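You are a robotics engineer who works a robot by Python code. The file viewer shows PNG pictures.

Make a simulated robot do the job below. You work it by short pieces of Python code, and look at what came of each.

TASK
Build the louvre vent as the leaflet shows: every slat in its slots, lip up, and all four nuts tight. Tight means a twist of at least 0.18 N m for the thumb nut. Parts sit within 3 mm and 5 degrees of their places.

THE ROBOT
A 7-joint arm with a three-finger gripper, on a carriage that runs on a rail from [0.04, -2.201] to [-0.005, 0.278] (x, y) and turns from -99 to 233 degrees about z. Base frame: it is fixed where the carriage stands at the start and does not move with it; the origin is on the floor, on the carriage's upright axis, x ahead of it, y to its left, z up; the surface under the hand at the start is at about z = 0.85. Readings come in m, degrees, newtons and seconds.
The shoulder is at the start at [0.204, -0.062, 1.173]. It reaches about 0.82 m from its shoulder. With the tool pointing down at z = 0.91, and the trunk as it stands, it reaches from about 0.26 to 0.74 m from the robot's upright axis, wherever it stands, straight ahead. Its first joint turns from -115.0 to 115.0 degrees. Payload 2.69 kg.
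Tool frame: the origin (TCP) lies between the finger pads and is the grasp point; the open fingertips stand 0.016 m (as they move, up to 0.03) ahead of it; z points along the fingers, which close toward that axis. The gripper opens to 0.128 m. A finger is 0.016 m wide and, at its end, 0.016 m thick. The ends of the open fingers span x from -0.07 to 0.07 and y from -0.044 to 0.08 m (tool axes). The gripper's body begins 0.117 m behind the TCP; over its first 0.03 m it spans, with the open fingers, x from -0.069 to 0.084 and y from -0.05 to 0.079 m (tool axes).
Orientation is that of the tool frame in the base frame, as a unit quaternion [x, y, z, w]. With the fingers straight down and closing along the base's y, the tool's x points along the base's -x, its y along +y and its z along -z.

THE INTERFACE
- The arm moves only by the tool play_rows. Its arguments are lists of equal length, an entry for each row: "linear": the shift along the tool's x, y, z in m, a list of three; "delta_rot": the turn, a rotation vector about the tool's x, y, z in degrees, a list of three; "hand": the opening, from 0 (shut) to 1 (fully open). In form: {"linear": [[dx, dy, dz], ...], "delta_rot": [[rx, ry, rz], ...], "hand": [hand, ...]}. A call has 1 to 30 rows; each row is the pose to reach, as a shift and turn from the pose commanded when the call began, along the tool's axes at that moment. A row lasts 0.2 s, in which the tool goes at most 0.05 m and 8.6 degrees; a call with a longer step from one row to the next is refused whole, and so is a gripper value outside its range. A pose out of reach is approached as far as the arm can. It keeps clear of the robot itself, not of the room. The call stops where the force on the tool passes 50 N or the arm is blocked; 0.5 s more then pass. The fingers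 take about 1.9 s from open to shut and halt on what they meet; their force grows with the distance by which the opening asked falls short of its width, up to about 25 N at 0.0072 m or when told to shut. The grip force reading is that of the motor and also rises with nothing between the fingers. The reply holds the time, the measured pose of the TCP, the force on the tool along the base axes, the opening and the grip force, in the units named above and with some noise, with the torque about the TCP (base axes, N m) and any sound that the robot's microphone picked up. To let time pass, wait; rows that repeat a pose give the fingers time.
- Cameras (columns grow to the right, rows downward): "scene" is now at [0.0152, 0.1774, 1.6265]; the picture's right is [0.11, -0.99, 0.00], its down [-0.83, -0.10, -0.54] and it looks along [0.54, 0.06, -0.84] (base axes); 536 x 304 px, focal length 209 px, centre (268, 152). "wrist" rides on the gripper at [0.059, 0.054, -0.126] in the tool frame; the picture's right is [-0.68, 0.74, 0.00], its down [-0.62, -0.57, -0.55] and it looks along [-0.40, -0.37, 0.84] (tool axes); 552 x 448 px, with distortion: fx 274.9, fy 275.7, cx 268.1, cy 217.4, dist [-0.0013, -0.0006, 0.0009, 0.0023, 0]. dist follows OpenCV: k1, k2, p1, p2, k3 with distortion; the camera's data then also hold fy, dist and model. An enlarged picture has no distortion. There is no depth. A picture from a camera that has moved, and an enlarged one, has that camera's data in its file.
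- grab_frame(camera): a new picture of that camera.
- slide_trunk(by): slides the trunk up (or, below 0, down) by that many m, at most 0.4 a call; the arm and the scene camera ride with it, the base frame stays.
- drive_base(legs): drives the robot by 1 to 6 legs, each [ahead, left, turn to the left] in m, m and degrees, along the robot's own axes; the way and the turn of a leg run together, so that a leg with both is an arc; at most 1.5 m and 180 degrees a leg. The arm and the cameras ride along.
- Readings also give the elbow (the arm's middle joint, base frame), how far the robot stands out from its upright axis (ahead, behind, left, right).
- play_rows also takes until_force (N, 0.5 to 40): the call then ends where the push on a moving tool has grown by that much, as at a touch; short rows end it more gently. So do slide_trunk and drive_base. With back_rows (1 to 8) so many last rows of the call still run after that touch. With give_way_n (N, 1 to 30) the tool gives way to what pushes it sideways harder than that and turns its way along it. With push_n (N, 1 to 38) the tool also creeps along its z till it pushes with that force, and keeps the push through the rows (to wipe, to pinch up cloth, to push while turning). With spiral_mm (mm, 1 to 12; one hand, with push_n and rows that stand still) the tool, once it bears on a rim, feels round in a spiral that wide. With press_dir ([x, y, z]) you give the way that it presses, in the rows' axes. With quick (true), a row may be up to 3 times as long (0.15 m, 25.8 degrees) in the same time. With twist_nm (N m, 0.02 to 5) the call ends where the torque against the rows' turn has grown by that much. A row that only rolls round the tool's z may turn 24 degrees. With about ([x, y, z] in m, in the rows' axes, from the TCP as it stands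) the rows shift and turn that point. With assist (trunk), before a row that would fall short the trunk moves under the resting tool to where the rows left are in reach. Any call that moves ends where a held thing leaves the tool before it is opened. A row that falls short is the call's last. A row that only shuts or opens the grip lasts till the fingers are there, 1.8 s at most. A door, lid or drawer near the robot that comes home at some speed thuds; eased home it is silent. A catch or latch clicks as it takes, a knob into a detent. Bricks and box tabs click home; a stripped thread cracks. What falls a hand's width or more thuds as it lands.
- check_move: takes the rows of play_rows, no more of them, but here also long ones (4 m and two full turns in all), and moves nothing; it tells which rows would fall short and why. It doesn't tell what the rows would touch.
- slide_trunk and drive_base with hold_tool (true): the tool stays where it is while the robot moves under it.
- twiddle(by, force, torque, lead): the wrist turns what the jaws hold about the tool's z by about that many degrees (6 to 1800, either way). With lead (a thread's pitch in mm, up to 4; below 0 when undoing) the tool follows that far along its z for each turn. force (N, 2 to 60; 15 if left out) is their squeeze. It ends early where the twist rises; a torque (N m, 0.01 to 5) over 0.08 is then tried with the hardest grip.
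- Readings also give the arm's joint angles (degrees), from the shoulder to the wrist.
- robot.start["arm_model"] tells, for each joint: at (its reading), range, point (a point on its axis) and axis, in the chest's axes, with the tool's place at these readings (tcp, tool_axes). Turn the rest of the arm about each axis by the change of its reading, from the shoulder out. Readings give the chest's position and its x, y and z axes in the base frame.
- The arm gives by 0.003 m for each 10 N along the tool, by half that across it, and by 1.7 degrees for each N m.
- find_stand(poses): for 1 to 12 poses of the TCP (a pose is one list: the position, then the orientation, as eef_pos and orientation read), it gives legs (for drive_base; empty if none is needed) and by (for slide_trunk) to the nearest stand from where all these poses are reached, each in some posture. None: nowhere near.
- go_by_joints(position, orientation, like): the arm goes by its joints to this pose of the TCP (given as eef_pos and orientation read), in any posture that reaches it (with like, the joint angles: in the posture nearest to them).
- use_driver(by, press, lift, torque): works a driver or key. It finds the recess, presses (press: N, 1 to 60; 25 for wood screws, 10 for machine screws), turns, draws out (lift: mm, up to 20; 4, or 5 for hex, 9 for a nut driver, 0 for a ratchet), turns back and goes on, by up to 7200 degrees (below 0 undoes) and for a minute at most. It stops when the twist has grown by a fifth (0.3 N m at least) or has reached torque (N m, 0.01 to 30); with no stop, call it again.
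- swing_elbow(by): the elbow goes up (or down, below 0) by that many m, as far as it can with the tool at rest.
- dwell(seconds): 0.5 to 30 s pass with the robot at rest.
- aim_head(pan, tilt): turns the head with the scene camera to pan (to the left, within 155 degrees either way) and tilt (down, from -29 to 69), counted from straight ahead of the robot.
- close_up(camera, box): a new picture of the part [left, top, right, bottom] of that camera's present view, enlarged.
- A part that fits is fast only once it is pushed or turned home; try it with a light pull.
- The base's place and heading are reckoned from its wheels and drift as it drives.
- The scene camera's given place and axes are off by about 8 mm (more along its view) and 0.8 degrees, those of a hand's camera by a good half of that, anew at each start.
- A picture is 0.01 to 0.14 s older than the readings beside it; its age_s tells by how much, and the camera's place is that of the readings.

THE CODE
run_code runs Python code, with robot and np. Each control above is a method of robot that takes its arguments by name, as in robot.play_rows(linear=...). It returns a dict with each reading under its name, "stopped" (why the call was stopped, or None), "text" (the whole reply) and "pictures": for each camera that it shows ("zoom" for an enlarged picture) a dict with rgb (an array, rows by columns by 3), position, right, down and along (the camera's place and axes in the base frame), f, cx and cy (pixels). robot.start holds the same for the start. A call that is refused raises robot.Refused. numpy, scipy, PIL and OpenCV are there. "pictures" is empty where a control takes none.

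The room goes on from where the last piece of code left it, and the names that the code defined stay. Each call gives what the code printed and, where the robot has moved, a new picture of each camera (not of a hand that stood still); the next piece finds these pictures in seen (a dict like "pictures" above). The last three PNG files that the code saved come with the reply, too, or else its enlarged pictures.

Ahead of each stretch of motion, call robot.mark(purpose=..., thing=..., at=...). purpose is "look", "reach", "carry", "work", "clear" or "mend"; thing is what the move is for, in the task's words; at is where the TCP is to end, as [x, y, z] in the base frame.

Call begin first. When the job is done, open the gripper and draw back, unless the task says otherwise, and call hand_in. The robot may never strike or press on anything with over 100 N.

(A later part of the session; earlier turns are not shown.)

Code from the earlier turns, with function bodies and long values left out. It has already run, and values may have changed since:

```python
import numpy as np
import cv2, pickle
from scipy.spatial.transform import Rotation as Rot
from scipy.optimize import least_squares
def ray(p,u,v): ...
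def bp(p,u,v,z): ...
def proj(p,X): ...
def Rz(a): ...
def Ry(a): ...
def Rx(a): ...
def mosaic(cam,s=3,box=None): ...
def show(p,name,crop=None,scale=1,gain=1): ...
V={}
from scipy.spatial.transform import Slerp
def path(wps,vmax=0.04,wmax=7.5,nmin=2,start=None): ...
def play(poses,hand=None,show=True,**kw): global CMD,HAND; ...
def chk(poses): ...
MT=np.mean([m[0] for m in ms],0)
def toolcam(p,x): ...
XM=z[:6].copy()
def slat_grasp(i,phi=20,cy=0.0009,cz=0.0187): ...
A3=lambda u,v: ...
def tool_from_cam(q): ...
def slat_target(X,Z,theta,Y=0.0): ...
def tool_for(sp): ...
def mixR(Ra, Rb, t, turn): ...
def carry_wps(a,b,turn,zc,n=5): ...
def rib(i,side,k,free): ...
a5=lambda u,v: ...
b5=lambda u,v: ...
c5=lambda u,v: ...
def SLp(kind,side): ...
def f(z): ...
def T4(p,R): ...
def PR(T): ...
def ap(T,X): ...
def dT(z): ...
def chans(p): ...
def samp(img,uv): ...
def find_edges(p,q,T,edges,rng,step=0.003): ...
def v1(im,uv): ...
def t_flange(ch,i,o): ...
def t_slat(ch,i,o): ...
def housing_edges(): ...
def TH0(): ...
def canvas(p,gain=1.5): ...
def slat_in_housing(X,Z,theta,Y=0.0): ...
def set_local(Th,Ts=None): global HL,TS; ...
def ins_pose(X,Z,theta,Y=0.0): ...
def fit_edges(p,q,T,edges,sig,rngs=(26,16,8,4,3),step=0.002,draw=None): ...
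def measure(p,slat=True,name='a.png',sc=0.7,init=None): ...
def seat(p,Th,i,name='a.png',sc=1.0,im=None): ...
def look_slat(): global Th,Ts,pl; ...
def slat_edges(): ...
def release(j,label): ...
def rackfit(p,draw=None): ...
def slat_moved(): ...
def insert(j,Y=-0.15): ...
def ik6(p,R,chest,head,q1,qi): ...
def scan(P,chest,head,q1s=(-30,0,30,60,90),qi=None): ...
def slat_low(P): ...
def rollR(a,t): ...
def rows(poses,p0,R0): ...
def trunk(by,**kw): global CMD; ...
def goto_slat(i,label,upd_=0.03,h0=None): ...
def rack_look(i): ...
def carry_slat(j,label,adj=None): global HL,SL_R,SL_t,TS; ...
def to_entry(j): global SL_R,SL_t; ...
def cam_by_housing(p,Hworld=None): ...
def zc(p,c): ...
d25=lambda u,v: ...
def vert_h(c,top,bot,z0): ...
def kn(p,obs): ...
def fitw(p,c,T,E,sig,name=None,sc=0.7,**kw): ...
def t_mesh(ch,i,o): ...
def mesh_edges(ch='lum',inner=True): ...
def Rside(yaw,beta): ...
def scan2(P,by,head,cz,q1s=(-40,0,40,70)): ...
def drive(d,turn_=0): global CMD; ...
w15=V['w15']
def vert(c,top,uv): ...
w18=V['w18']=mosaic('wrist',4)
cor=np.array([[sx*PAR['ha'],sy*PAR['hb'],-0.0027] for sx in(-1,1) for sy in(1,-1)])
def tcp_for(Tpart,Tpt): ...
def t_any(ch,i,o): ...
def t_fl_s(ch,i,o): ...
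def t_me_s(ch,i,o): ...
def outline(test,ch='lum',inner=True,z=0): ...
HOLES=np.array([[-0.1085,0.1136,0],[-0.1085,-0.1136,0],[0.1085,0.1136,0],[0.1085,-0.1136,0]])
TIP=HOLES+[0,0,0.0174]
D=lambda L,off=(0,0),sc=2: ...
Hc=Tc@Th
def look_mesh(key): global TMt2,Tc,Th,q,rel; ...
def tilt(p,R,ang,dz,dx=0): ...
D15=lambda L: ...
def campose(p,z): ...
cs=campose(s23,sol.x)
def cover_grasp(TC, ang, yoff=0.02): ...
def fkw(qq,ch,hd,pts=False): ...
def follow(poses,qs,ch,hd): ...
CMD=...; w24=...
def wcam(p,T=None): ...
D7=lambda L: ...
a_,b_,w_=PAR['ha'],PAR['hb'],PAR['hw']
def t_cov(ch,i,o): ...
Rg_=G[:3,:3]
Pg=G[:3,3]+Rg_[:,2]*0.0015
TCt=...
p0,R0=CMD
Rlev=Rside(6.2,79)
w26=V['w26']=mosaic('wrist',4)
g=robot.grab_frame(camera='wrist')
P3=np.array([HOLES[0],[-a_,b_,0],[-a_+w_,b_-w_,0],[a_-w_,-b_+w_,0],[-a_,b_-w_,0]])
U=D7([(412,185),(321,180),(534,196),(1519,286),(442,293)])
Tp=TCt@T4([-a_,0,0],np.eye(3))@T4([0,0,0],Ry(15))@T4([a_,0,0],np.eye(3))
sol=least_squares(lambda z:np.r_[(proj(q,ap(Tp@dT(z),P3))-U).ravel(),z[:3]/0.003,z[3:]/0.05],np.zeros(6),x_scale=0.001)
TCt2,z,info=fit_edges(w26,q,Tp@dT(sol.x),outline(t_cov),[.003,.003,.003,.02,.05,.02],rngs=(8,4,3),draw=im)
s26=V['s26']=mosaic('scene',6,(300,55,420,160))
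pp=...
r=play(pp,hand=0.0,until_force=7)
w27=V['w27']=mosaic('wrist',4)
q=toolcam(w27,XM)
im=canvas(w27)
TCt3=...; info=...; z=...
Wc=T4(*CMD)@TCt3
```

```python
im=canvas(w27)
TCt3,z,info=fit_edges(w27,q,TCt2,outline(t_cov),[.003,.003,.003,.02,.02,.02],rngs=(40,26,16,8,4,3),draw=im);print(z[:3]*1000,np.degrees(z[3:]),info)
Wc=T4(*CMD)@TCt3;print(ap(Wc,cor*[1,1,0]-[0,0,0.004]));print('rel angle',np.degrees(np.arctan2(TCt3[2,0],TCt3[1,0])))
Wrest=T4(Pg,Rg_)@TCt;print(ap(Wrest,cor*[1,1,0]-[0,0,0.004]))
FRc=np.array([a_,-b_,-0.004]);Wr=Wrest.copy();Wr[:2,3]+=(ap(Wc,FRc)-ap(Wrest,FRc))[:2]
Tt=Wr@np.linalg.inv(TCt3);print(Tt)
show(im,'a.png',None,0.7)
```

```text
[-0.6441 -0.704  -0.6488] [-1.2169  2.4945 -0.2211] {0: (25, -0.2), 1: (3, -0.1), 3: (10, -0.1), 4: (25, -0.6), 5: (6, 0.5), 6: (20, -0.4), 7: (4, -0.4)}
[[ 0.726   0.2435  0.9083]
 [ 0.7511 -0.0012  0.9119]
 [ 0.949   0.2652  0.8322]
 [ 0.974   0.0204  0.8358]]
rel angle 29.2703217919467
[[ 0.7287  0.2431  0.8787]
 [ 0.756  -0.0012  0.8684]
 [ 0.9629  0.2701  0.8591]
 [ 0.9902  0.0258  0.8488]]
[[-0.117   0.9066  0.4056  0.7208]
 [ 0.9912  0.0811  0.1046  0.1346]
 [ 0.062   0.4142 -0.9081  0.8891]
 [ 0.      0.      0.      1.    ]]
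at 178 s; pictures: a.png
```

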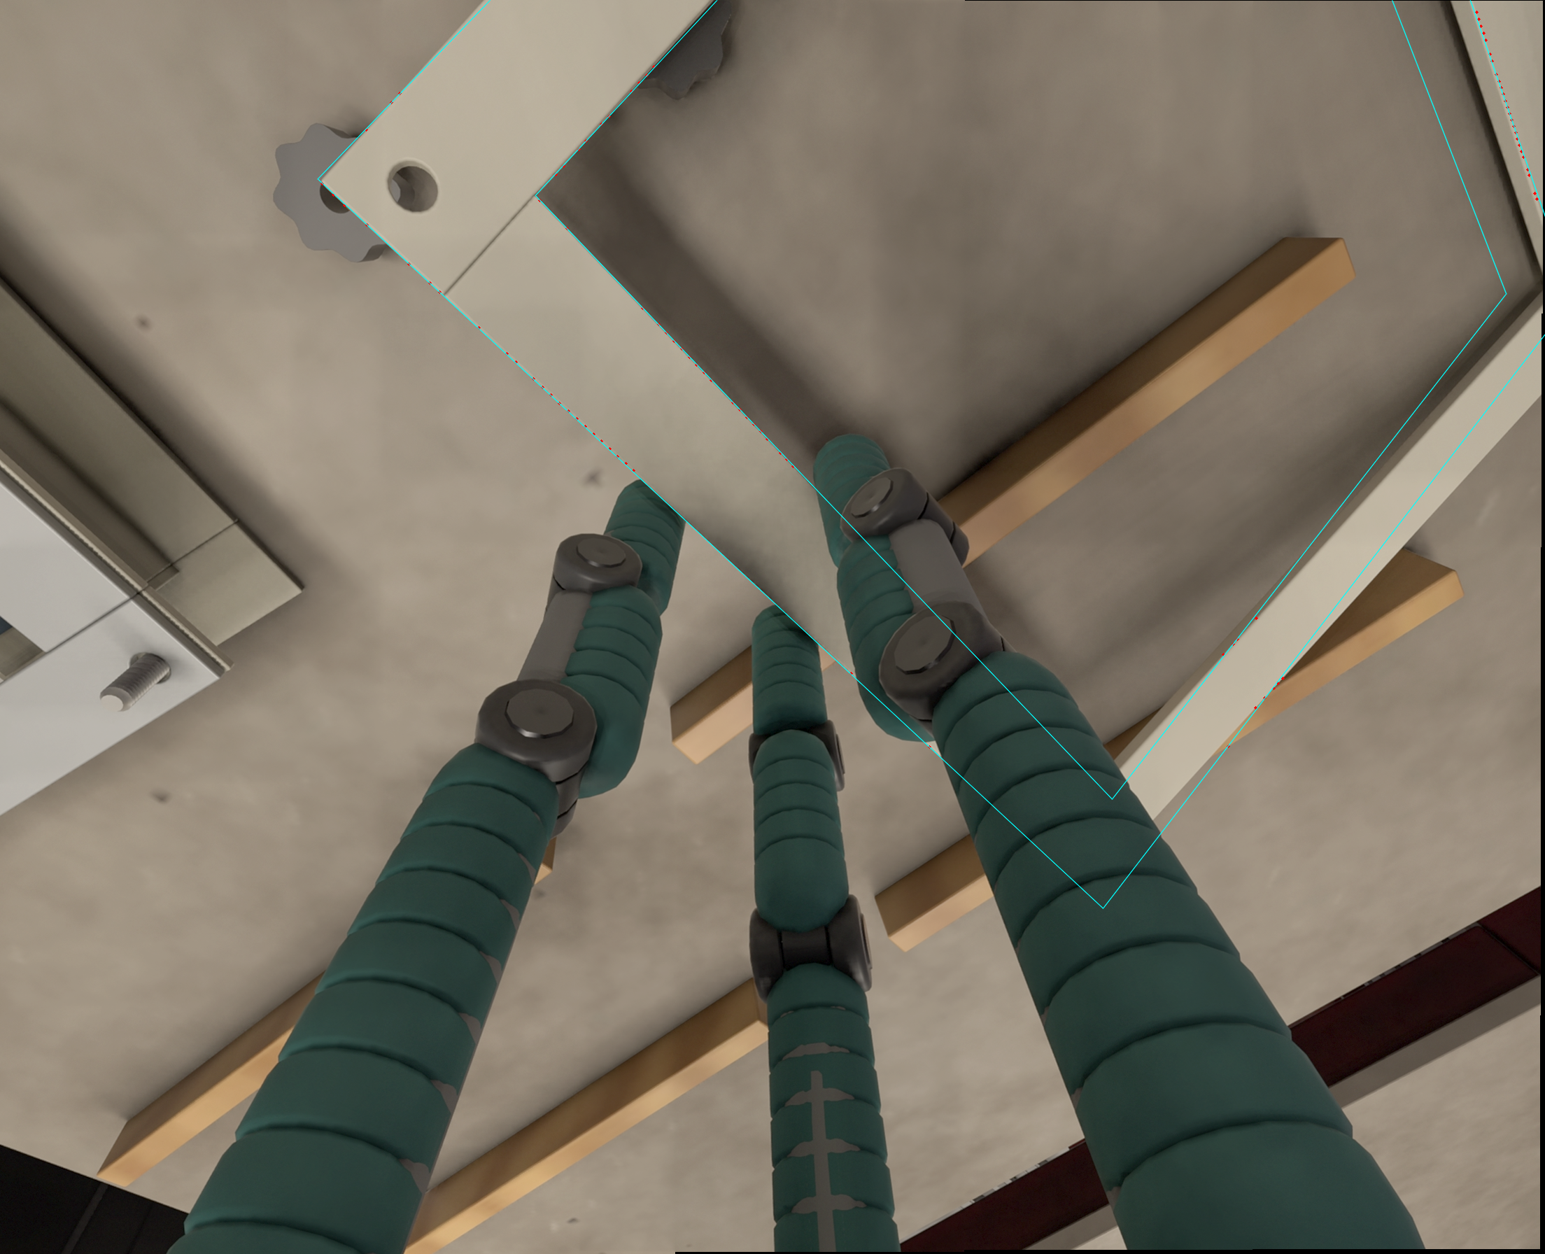

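```python
def hinge(T,ang): return T@T4([-a_+0.002,0,-0.002],Ry(ang))@T4([a_-0.002,0,0.002],np.eye(3))
best=None
for ang in np.arange(-5,1,0.5):
    F=find_edges(w27,q,hinge(TCt2,ang),outline(t_cov),5,0.002);print(ang,len(F),end='; ')
    if best is None or len(F)>best[0]: best=(len(F),ang)
im=canvas(w27)
TCt3,z,info=fit_edges(w27,q,hinge(TCt2,best[1]),outline(t_cov),[.002,.002,.002,.01,.02,.01],rngs=(8,4,3),draw=im);print(z[:3]*1000,np.degrees(z[3:]),info)
Wc=T4(*CMD)@TCt3;print(ap(Wc,cor*[1,1,0]-[0,0,0.004]));print('rel angle',np.degrees(np.arctan2(TCt3[2,0],TCt3[1,0])),ap(TCt3,[[-a_,0.02,0],[-a_+w_,0.02,0]]))
Wr=Wrest.copy();Wr[:2,3]+=(ap(Wc,FRc)-ap(Wrest,FRc))[:2]
Tt=Wr@np.linalg.inv(TCt3);print(Tt)
show(im,'a.png',None,0.7)
```

```text
-5.0 90; -4.5 97; -4.0 96; -3.5 148; -3.0 208; -2.5 246; -2.0 123; -1.5 97; -1.0 101; -0.5 98; 0.0 84; 0.5 99; [-0.0815 -0.3046  0.1225] [-0.1584  0.0279 -0.0886] {1: (14, 0.4), 2: (17, -0.0), 3: (9, 2.8), 4: (29, -0.3), 5: (58, 1.2), 6: (19, -0.0), 7: (36, 0.9)}
[[ 0.7259  0.2437  0.9061]
 [ 0.75   -0.0012  0.9052]
 [ 0.9545  0.2664  0.8497]
 [ 0.9787  0.0216  0.8488]]
rel angle 24.305778693253565 [[-0.0003 -0.0027  0.0149]
 [-0.0004  0.0188  0.0246]]
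[[-0.1159  0.9377  0.3275  0.7266]
 [ 0.9923  0.0948  0.0798  0.1358]
 [ 0.0437  0.3342 -0.9415  0.8934]
 [ 0.      0.      0.      1.    ]]
at 178 s; pictures: a.png
```

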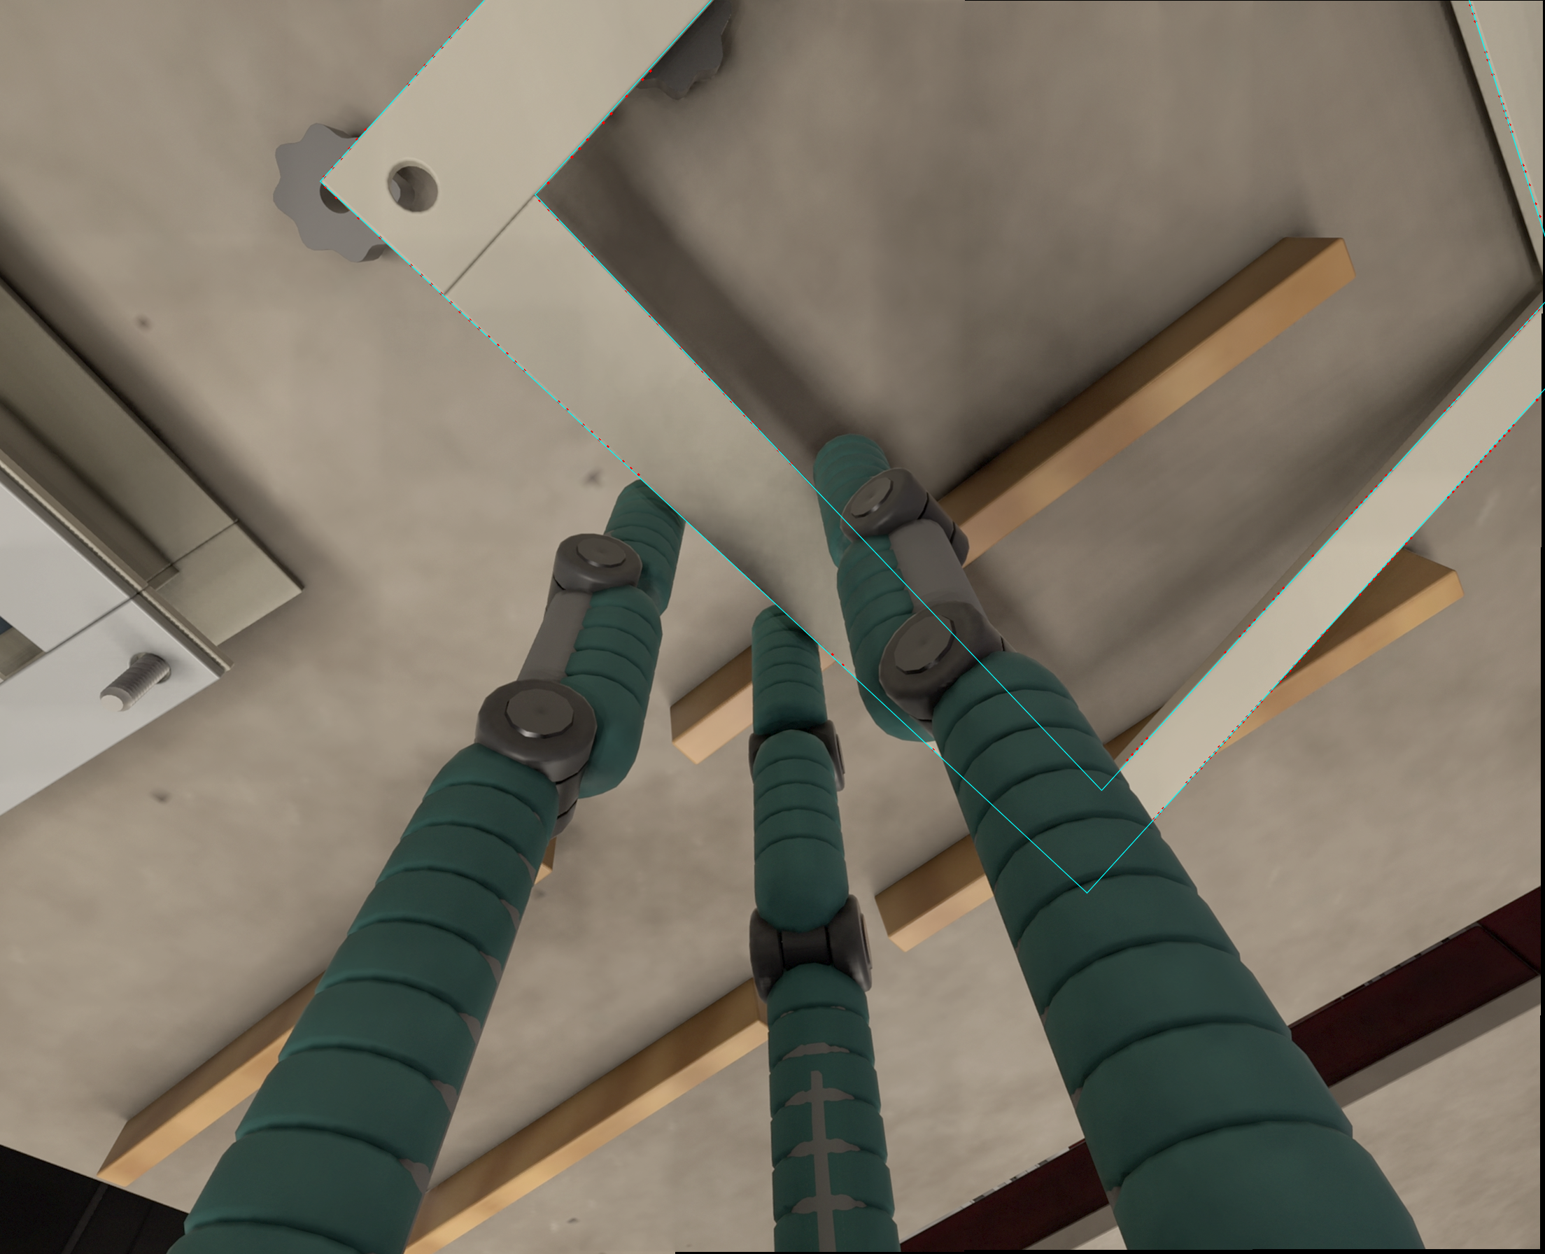

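```python
sl=Slerp([0,1],Rot.from_matrix([Wc[:3,:3],Wr[:3,:3]]));pc=ap(Wc,FRc)
pp=[]
for t in (0.1,0.25,0.42,0.6,0.76,0.88,0.96,1.0):
    R=sl(t).as_matrix();T=T4(pc-R@FRc,R)@np.linalg.inv(TCt3);pp.append((T[:3,3]+[0,0,0.0008*t],T[:3,:3]))
print(pp[-1][0],chk(pp))
robot.mark(purpose='mend',thing='cover frame',at=pp[-1][0].round(4).tolist())
r=play(pp,hand=0.0,until_force=12);print(r['stopped'])
if r['stopped'] is None or CMD[0][2]<pp[-1][0][2]+0.003:
    r=play([CMD],hand=0.38)
w28=V['w28']=mosaic('wrist',4);q=toolcam(w28,XM);im=canvas(w28)
TCt4,z,info=fit_edges(w28,q,TCt3,outline(t_cov),[.003,.003,.003,.02,.02,.02],rngs=(20,12,8,4,3),draw=im);print(z[:3]*1000,np.degrees(z[3:]),info)
Wc2=T4(*CMD)@TCt4;print(ap(Wc2,cor*[1,1,0]-[0,0,0.004]));show(im,'a.png',None,0.7)
```

```text
[0.7266 0.1358 0.8942] every row is in reach
time_s: 179.8 | eef_pos: [0.7301, 0.1356, 0.8968] | ft_force: [2.7, -0.5, 1.3] | wrist_torque: [0.25, -0.54, -0.11] | grip_width: 0.0362 | grasp_force: 25.5 | joint angles: [-17.3, 42.1, 59.1, 74.3, 4.3, 31.8, 62.9] | joints allow a turn about the tool's z of: [110.0, -260.0] err mm [ 3.5 -0.2  2.6] deg [ 0.21 -0.58  0.2 ]
None
time_s: 180.9 | eef_pos: [0.7301, 0.1359, 0.897] | ft_force: [0.7, 0.2, 0.9] | mean force: [-0.09, -0.32, -0.92] | wrist_torque: [0.0, -0.01, -0.04] | grip_width: 0.0492 | grasp_force: 0.1 | joint angles: [-17.4, 42.2, 59.1, 74.3, 4.1, 31.7, 63.4] | joints allow a turn about the tool's z of: [110.0, -260.0] err mm [0.  0.3 0.2] deg [-0.09 -0.16 -0.35]
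[ 0.4351 -0.8712 -4.0168] [0.8151 0.6104 0.0796] {0: (6, 0.3), 1: (9, 0.3), 2: (18, 0.5), 3: (14, 0.4), 4: (73, -0.0), 5: (59, 0.9), 6: (25, -0.0), 7: (33, 1.9)}
[[ 0.7207  0.2378  0.8814]
 [ 0.7491 -0.0062  0.867 ]
 [ 0.9548  0.2661  0.8617]
 [ 0.9831  0.0222  0.8473]]
at 181 s; pictures: scene, wrist, a.png
```

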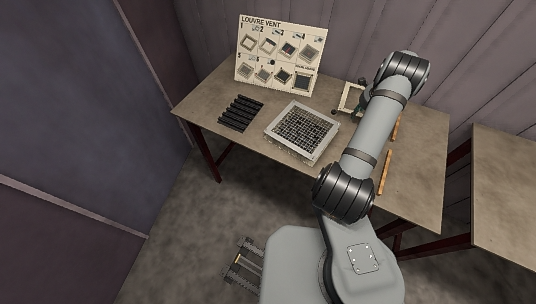

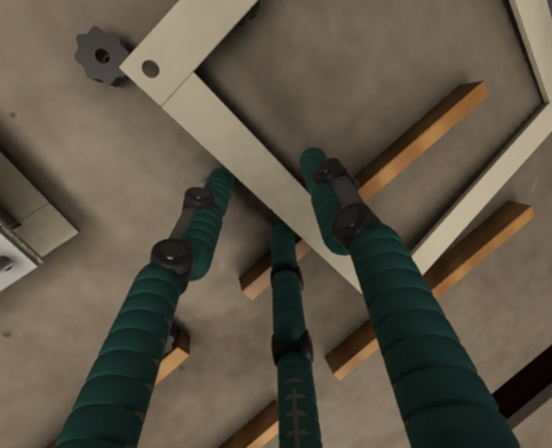

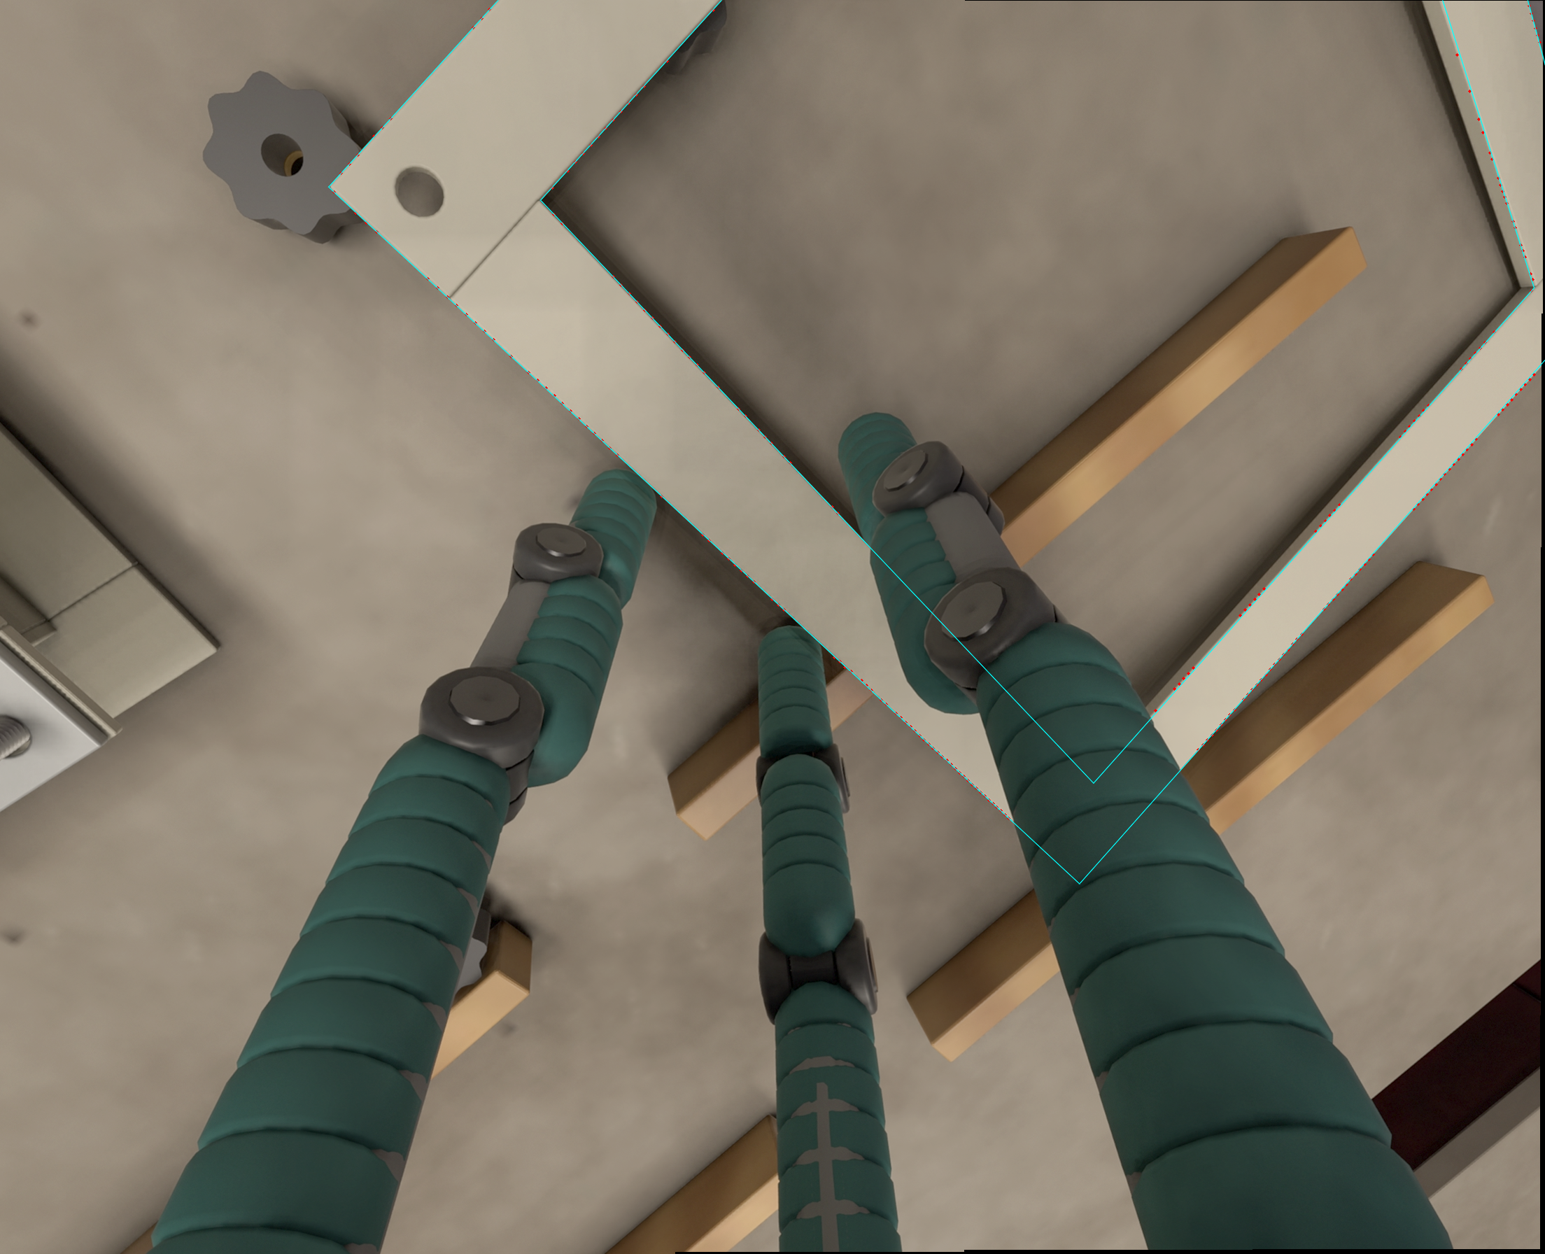

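```python
print('table far edge',[bp(cs,*u,0.8515).round(4) for u in D15([(770,0),(915,43),(1390,188),(1615,251)])])
c28=wcam(w28)
show(w28,'a.png',(1900,250,2208,700),3)
show(w28,'b.png',(880,1000,1300,1300),3)
for t in (0.003,0.004,0.005): print(t,((proj(c28,ap(Wc2,[[a_-w_,-b_+w_,-t],[a_-w_,-b_+w_,0]]))-[1900,250])*3).round(0).tolist())
```

```text
table far edge [array([0.9733, 0.354 , 0.8515]), array([0.9747, 0.2705, 0.8515]), array([0.9757, 0.0175, 0.8515]), array([ 0.9807, -0.0914,  0.8515])]
0.003 [[821.0, 488.0], [876.0, 483.0]]
0.004 [[803.0, 489.0], [876.0, 483.0]]
0.005 [[785.0, 491.0], [876.0, 483.0]]
at 181 s; pictures: a.png, b.png
```

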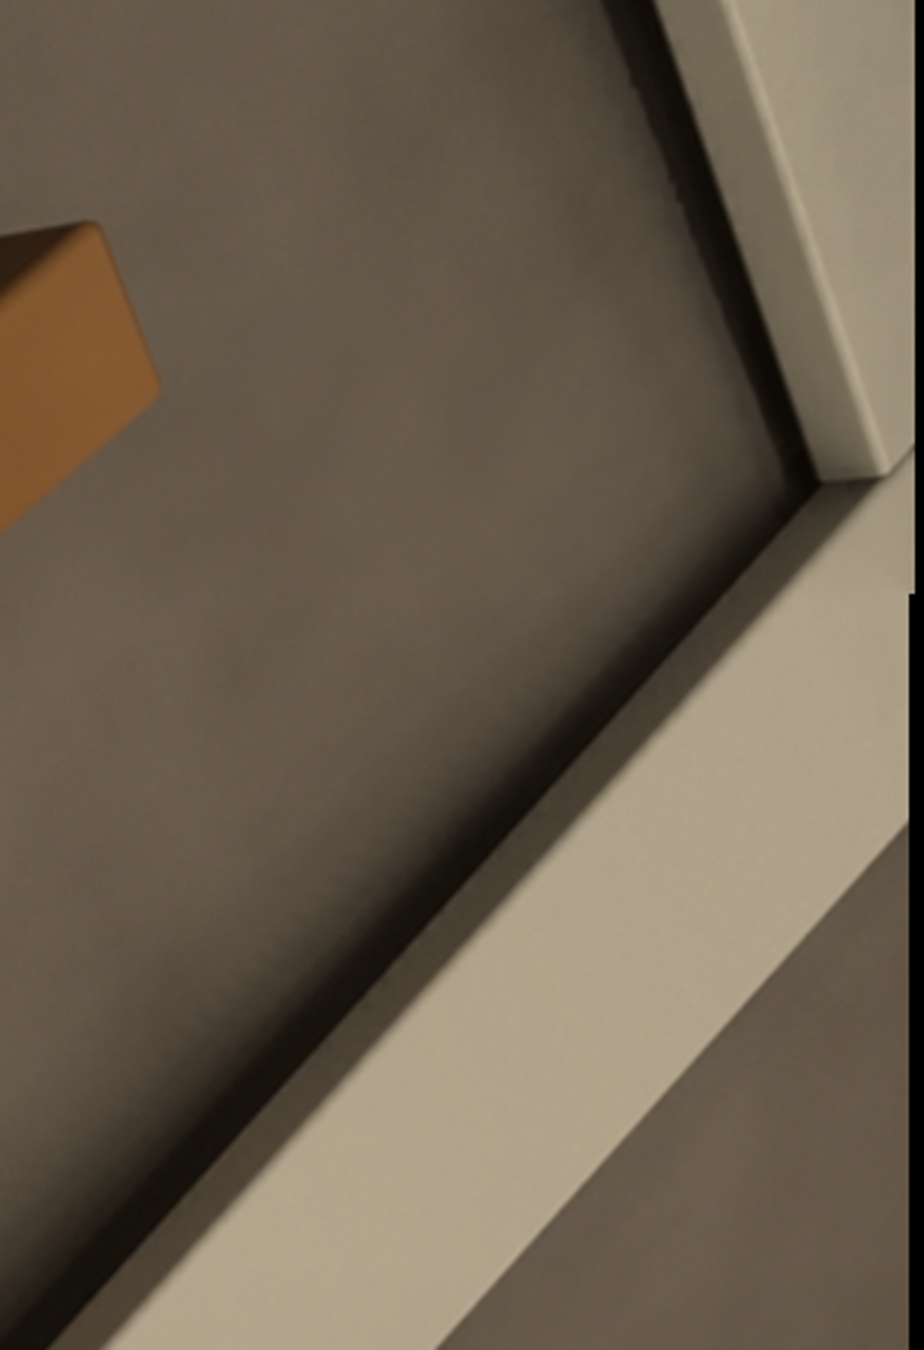

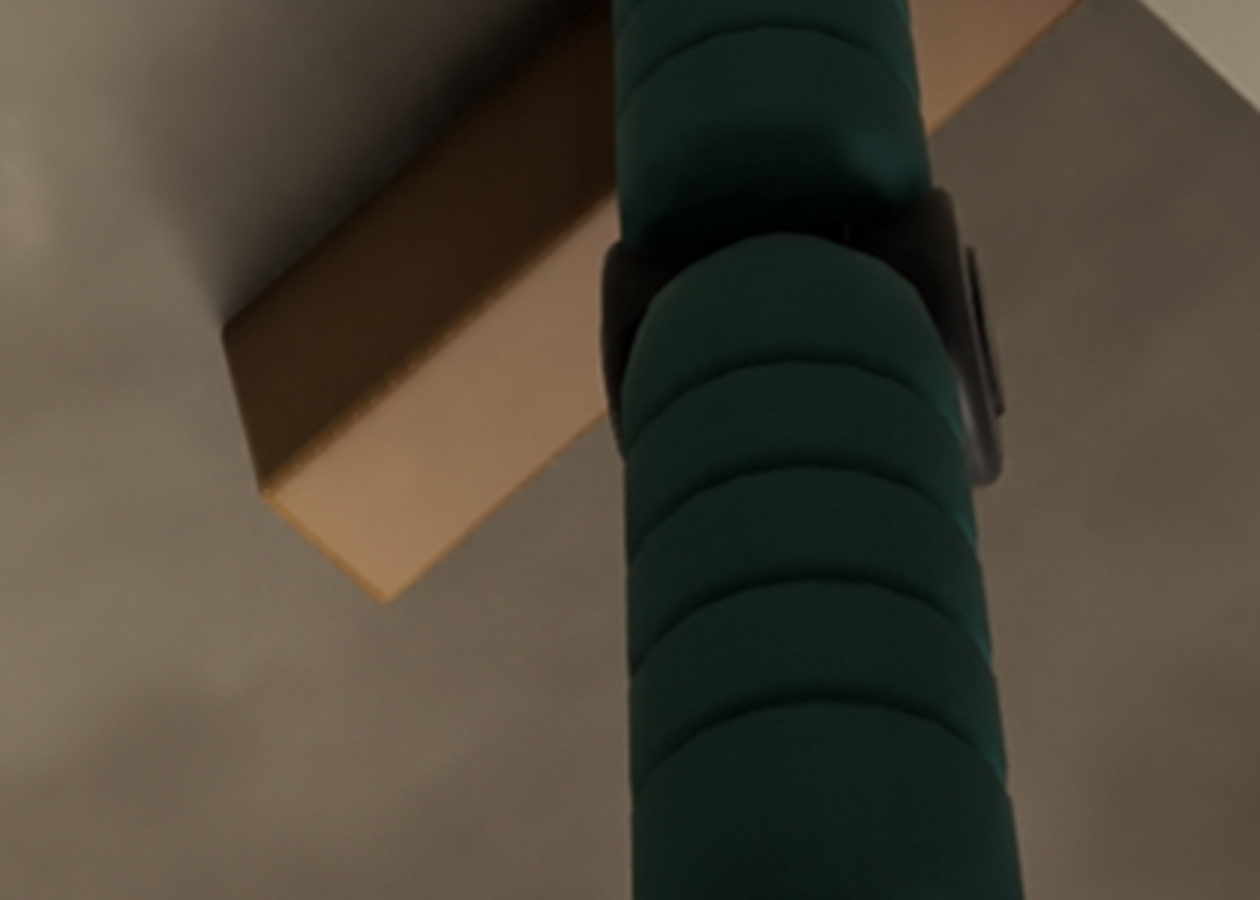

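```python
def knuckle(p,uA,uB):
    qq=toolcam(p,XM);U=D7([uA,uB])
    def f(x):
        r_,z_,h=x;return (proj(qq,np.array([[h,r_,z_],[r_*.866+.5*h,-r_*.5+.866*h,z_]]))-U).ravel()
    s=least_squares(f,[0.03,-0.03,0.01]);return (s.x*1000).round(1),s.fun.round(1)
print('20.5',knuckle(w15,(838,522),(642,568)),knuckle(w15,(875,680),(597,738)))
print('48.7',knuckle(w24,(905,468),(562,541)),knuckle(w24,(972,611),(487,699)))
print('9.4',knuckle(w18,(812,547),(675,580)),knuckle(w18,(840,712),(641,748)))
s29=V['s29']=mosaic('scene',6,(310,50,410,150));show(s29,'b.png',None,2)
show(V['s21'],'a.png',(0,300,360,630),4)
```

```text
20.5 (array([25.5, -7.6,  8.7]), array([ 0.9,  4.5, -0.9, -4.7])) (array([ 26.2, -51.1,   8.6]), array([ 1.2,  6.7, -1.2, -7. ]))
48.7 (array([39.9, -6.5,  8.8]), array([ 0.3,  1.2, -0.3, -1.3])) (array([ 40.8, -49.1,   8.4]), array([-0.1, -0.3,  0.1,  0.3]))
9.4 (array([19.3, -8.4,  8.4]), array([ 0.8,  4.1, -0.8, -4.2])) (array([ 20.1, -51.4,   8.2]), array([ 0.3,  1.6, -0.3, -1.6]))
at 181 s; pictures: b.png, a.png
```

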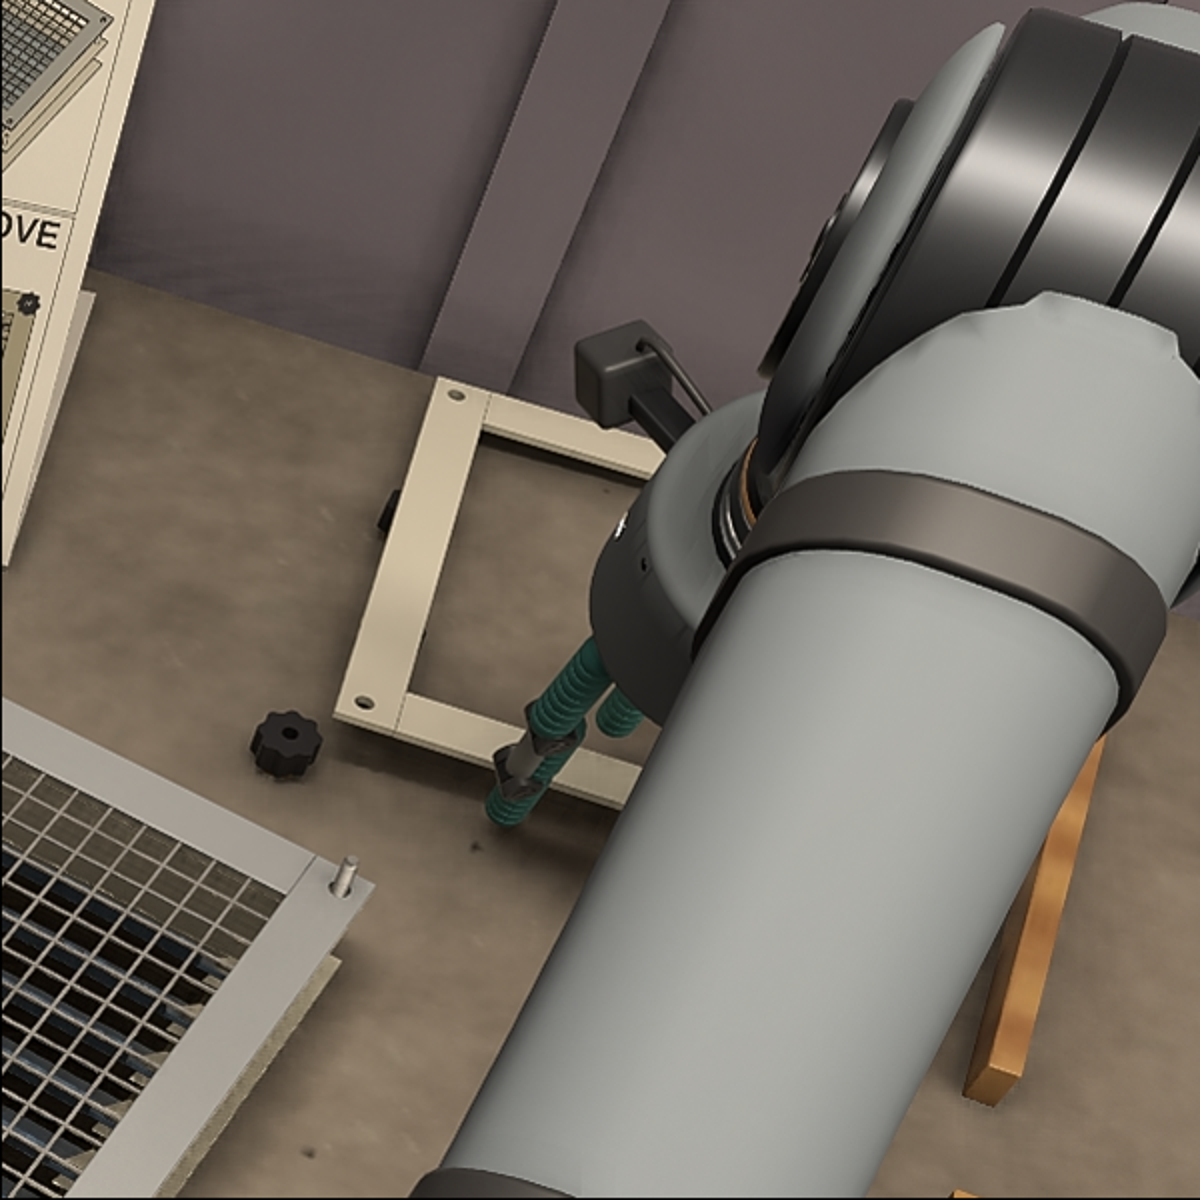

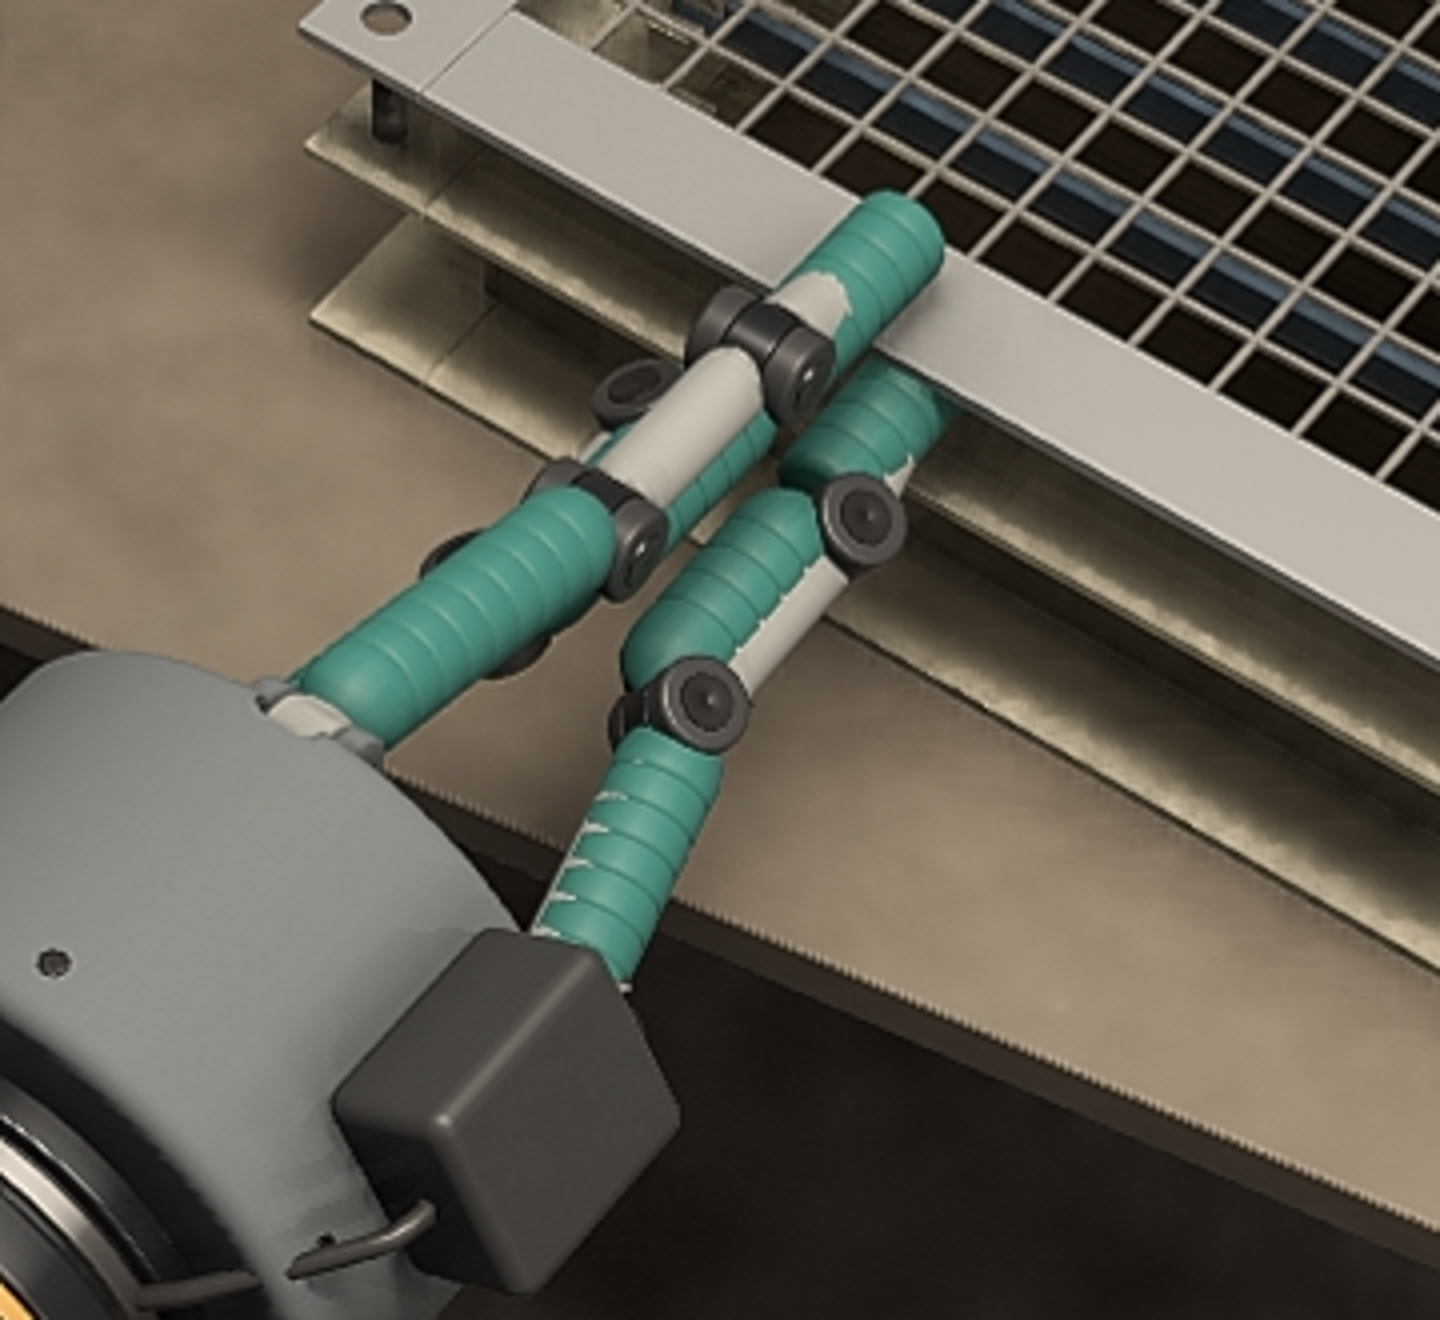

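```python
T21=T4([0.4029,0.3721,0.9177],Rside(-7.9,2));Ti=np.linalg.inv(T21)
for u in D([(595,950),(680,1115),(525,1295),(443,1122)],(0,300),4):
    o,d=ray(cs,*u);o=ap(Ti,o);d=Ti[:3,:3]@d;print(((o+d*(-0.069-o[0])/d[0])*1000).round(0),end=' ')
def hand_cloud(op):
    R=op/2+0.0078;P=[];L=[];th=np.linspace(0,2*np.pi,24,endpoint=False)
    for nm,f in (('A',90),('C',210),('B',330)):
        e=np.array([np.cos(np.radians(f)),np.sin(np.radians(f)),0]);t=np.array([-e[1],e[0],0]);k=np.array([0,0,1.])
        ring=np.outer(np.cos(th),e)+np.outer(np.sin(th),t)
        for z_,rr in [(z_,0.0078) for z_ in np.arange(-0.045,0.0261,0.001)]+[(0.026+0.004*np.sin(x),0.0038+0.004*np.cos(x)) for x in(.3,.6,.9,1.2,1.57)]:
            P.append(e*R+k*z_+rr*ring);L+=[nm+'pad']*24
        for rr,z_,n2 in((R+0.0073,-0.0076,'k1'),(R+0.008,-0.051,'k2')):
            for h in(-0.0086,0,0.0086): P.append(e*rr+k*z_+t*h+0.0082*(np.outer(np.cos(th),e)+np.outer(np.sin(th),k)));L+=[nm+n2]*24
        for s_ in np.linspace(0,1,12): P.append(e*((R+0.008)*(1-s_)+0.043*s_)+k*(-0.051-0.066*s_)+0.0095*ring);L+=[nm+'prox']*24
    th2=np.linspace(0,2*np.pi,72,endpoint=False);ring=np.c_[np.cos(th2),np.sin(th2),0*th2]
    for z_ in np.arange(-0.117,-0.2,-0.005): P.append(ring*0.051+[0,0,z_]);L+=['body']*72
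    for z_ in np.arange(-0.2,-0.36,-0.01): P.append(ring*0.065+[0,0,z_]);L+=['wrist']*72
    for c0,c1,nm in (((-0.069,-0.022,-0.165),(-0.04,0.022,-0.117),'box'),((0.04,0.035,-0.15),(0.084,0.079,-0.117),'cam')):
        g=np.array(np.meshgrid(*[np.linspace(c0[i],c1[i],5) for i in range(3)])).reshape(3,-1).T;P.append(g);L+=[nm]*len(g)
    return np.vstack(P),np.array(L)
def sd_box(X,T,h):
    Y=np.abs(ap(np.linalg.inv(T),X))-h;return np.linalg.norm(np.maximum(Y,0),axis=1)+np.minimum(Y.max(1),0)
def sd_cyl(X,c,r_,ztop):
    Y=np.c_[np.linalg.norm(X[:,:2]-c[:2],axis=1)-r_,X[:,2]-ztop];return np.linalg.norm(np.maximum(Y,0),axis=1)+np.minimum(Y.max(1),0)
ZT=0.8515
OBS={'table':lambda X:X[:,2]-ZT,
 'battenC':lambda X:sd_box(X,T4([0.788,0.0942,0.861],Rz(1)),[0.108,0.0056,0.0098]),
 'battenM':lambda X:sd_box(X,T4([0.51,0.0885,0.861],Rz(1)),[0.111,0.0056,0.0098]),
 'nut1':lambda X:sd_cyl(X,np.array([0.609,0.109]),0.013,0.868),
 'housing':lambda X:sd_box(X,Hc@T4([0,0,-0.021],np.eye(3)),[a_,b_,0.024]),
 'studs':lambda X:np.min([sd_cyl(X,t,0.003,t[2]) for t in ap(Hc,TIP)],0)}
def clear(T,op,obs=None):
    P,L=hand_cloud(op);X=ap(T,P);out={}
    for k,f in (obs or OBS).items():
        d=f(X);out[k]=(round(d.min()*1000,1),str(L[d.argmin()]))
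    return out
def side_grasp(W,beta_rel,zc,yoff,op):
    R=op/2+0.0078;Rt=Rside(0,beta_rel)
    return W@T4(np.array([-a_,yoff,-0.0038])-Rt@np.array([0,-R/2+0.0078,zc]),Rt)
print()
Wc2b=Wc2.copy();Wc2b[2,3]+=0.0002
for brel,op in ((12,0.021),(14,0.022),(16,0.023)):
  for zc in (2,4):
    G=side_grasp(Wc2b,brel,zc/1000,0.018,op);print(brel,zc,'pitch',np.degrees(np.arcsin(-G[2,2])).round(1),G[:3,3],clear(G,op))
```

```text
[ -69.   99. -159.] [ -69.   34. -135.] [ -69.   34. -168.] [ -69.   98. -188.] 
12 2 pitch 16.7 [0.7313 0.1334 0.8775] {'table': (1.2, 'Cpad'), 'battenC': (0.6, 'Ck1'), 'battenM': (-1.9, 'body'), 'nut1': (-5.6, 'body'), 'housing': (30.6, 'body'), 'studs': (35.4, 'body')}
12 4 pitch 16.7 [0.7294 0.1331 0.8781] {'table': (1.8, 'Cpad'), 'battenC': (0.4, 'Ck1'), 'battenM': (-1.9, 'body'), 'nut1': (-5.0, 'body'), 'housing': (31.3, 'body'), 'studs': (36.0, 'body')}
14 2 pitch 18.7 [0.7315 0.1334 0.8778] {'table': (0.5, 'Cpad'), 'battenC': (0.1, 'Ck1'), 'battenM': (1.3, 'body'), 'nut1': (-0.9, 'body'), 'housing': (31.7, 'body'), 'studs': (35.6, 'body')}
14 4 pitch 18.7 [0.7296 0.1331 0.8784] {'table': (1.2, 'Cpad'), 'battenC': (-0.1, 'Ck1'), 'battenM': (1.8, 'body'), 'nut1': (-0.3, 'body'), 'housing': (32.3, 'body'), 'studs': (36.2, 'body')}
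16 2 pitch 20.7 [0.7317 0.1334 0.8781] {'table': (-0.2, 'Cpad'), 'battenC': (-0.3, 'Ck1'), 'battenM': (4.6, 'body'), 'nut1': (3.8, 'body'), 'housing': (32.7, 'Bprox'), 'studs': (35.9, 'body')}
16 4 pitch 20.7 [0.7298 0.1331 0.8788] {'table': (0.5, 'Cpad'), 'battenC': (-0.6, 'Ck1'), 'battenM': (5.2, 'body'), 'nut1': (4.5, 'body'), 'housing': (33.1, 'Bprox'), 'studs': (36.5, 'body')}
at 181 s; pictures: none, as the robot has not moved
```

```python
print(cs['position'],MT,V['s21']['position'])
im=V['s21']['rgb'].copy()
for X,colr in (([0.059,0.054,-0.126],(255,0,0)),([0,0,-0.126],(0,255,0)),([0,0,0.03],(0,0,255)),([-0.059,0.054,-0.126],(255,255,0)),([0.05,0,-0.117],(255,0,255)),([-0.05,0,-0.117],(0,255,255))):
    u=proj(cs,ap(T21,X))[0];print(X,u);cv2.circle(im,(int(u[0]),int(u[1])),4,colr,-1)
show(im,'a.png',None,2)
s2_=V['s2'];print(s2_['rgb'].shape,s2_['tcp'][0]);show(s2_,'b.png',None,1)
```

```text
[-0.043   0.194   1.4977] [ 0.0585  0.0557 -0.1261] [-0.0528  0.1801  1.5124]
[0.059, 0.054, -0.126] [-17.0607 422.7984]
[0, 0, -0.126] [ 71.6198 537.2412]
[0, 0, 0.03] [228.5157 369.3924]
[-0.059, 0.054, -0.126] [165.9271 534.8638]
[0.05, 0, -0.117] [ 10.961  482.3964]
[-0.05, 0, -0.117] [155.4719 572.8874]
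(600, 900, 3) [ 0.6401 -0.2624  1.0004]
at 181 s; pictures: a.png, b.png
```

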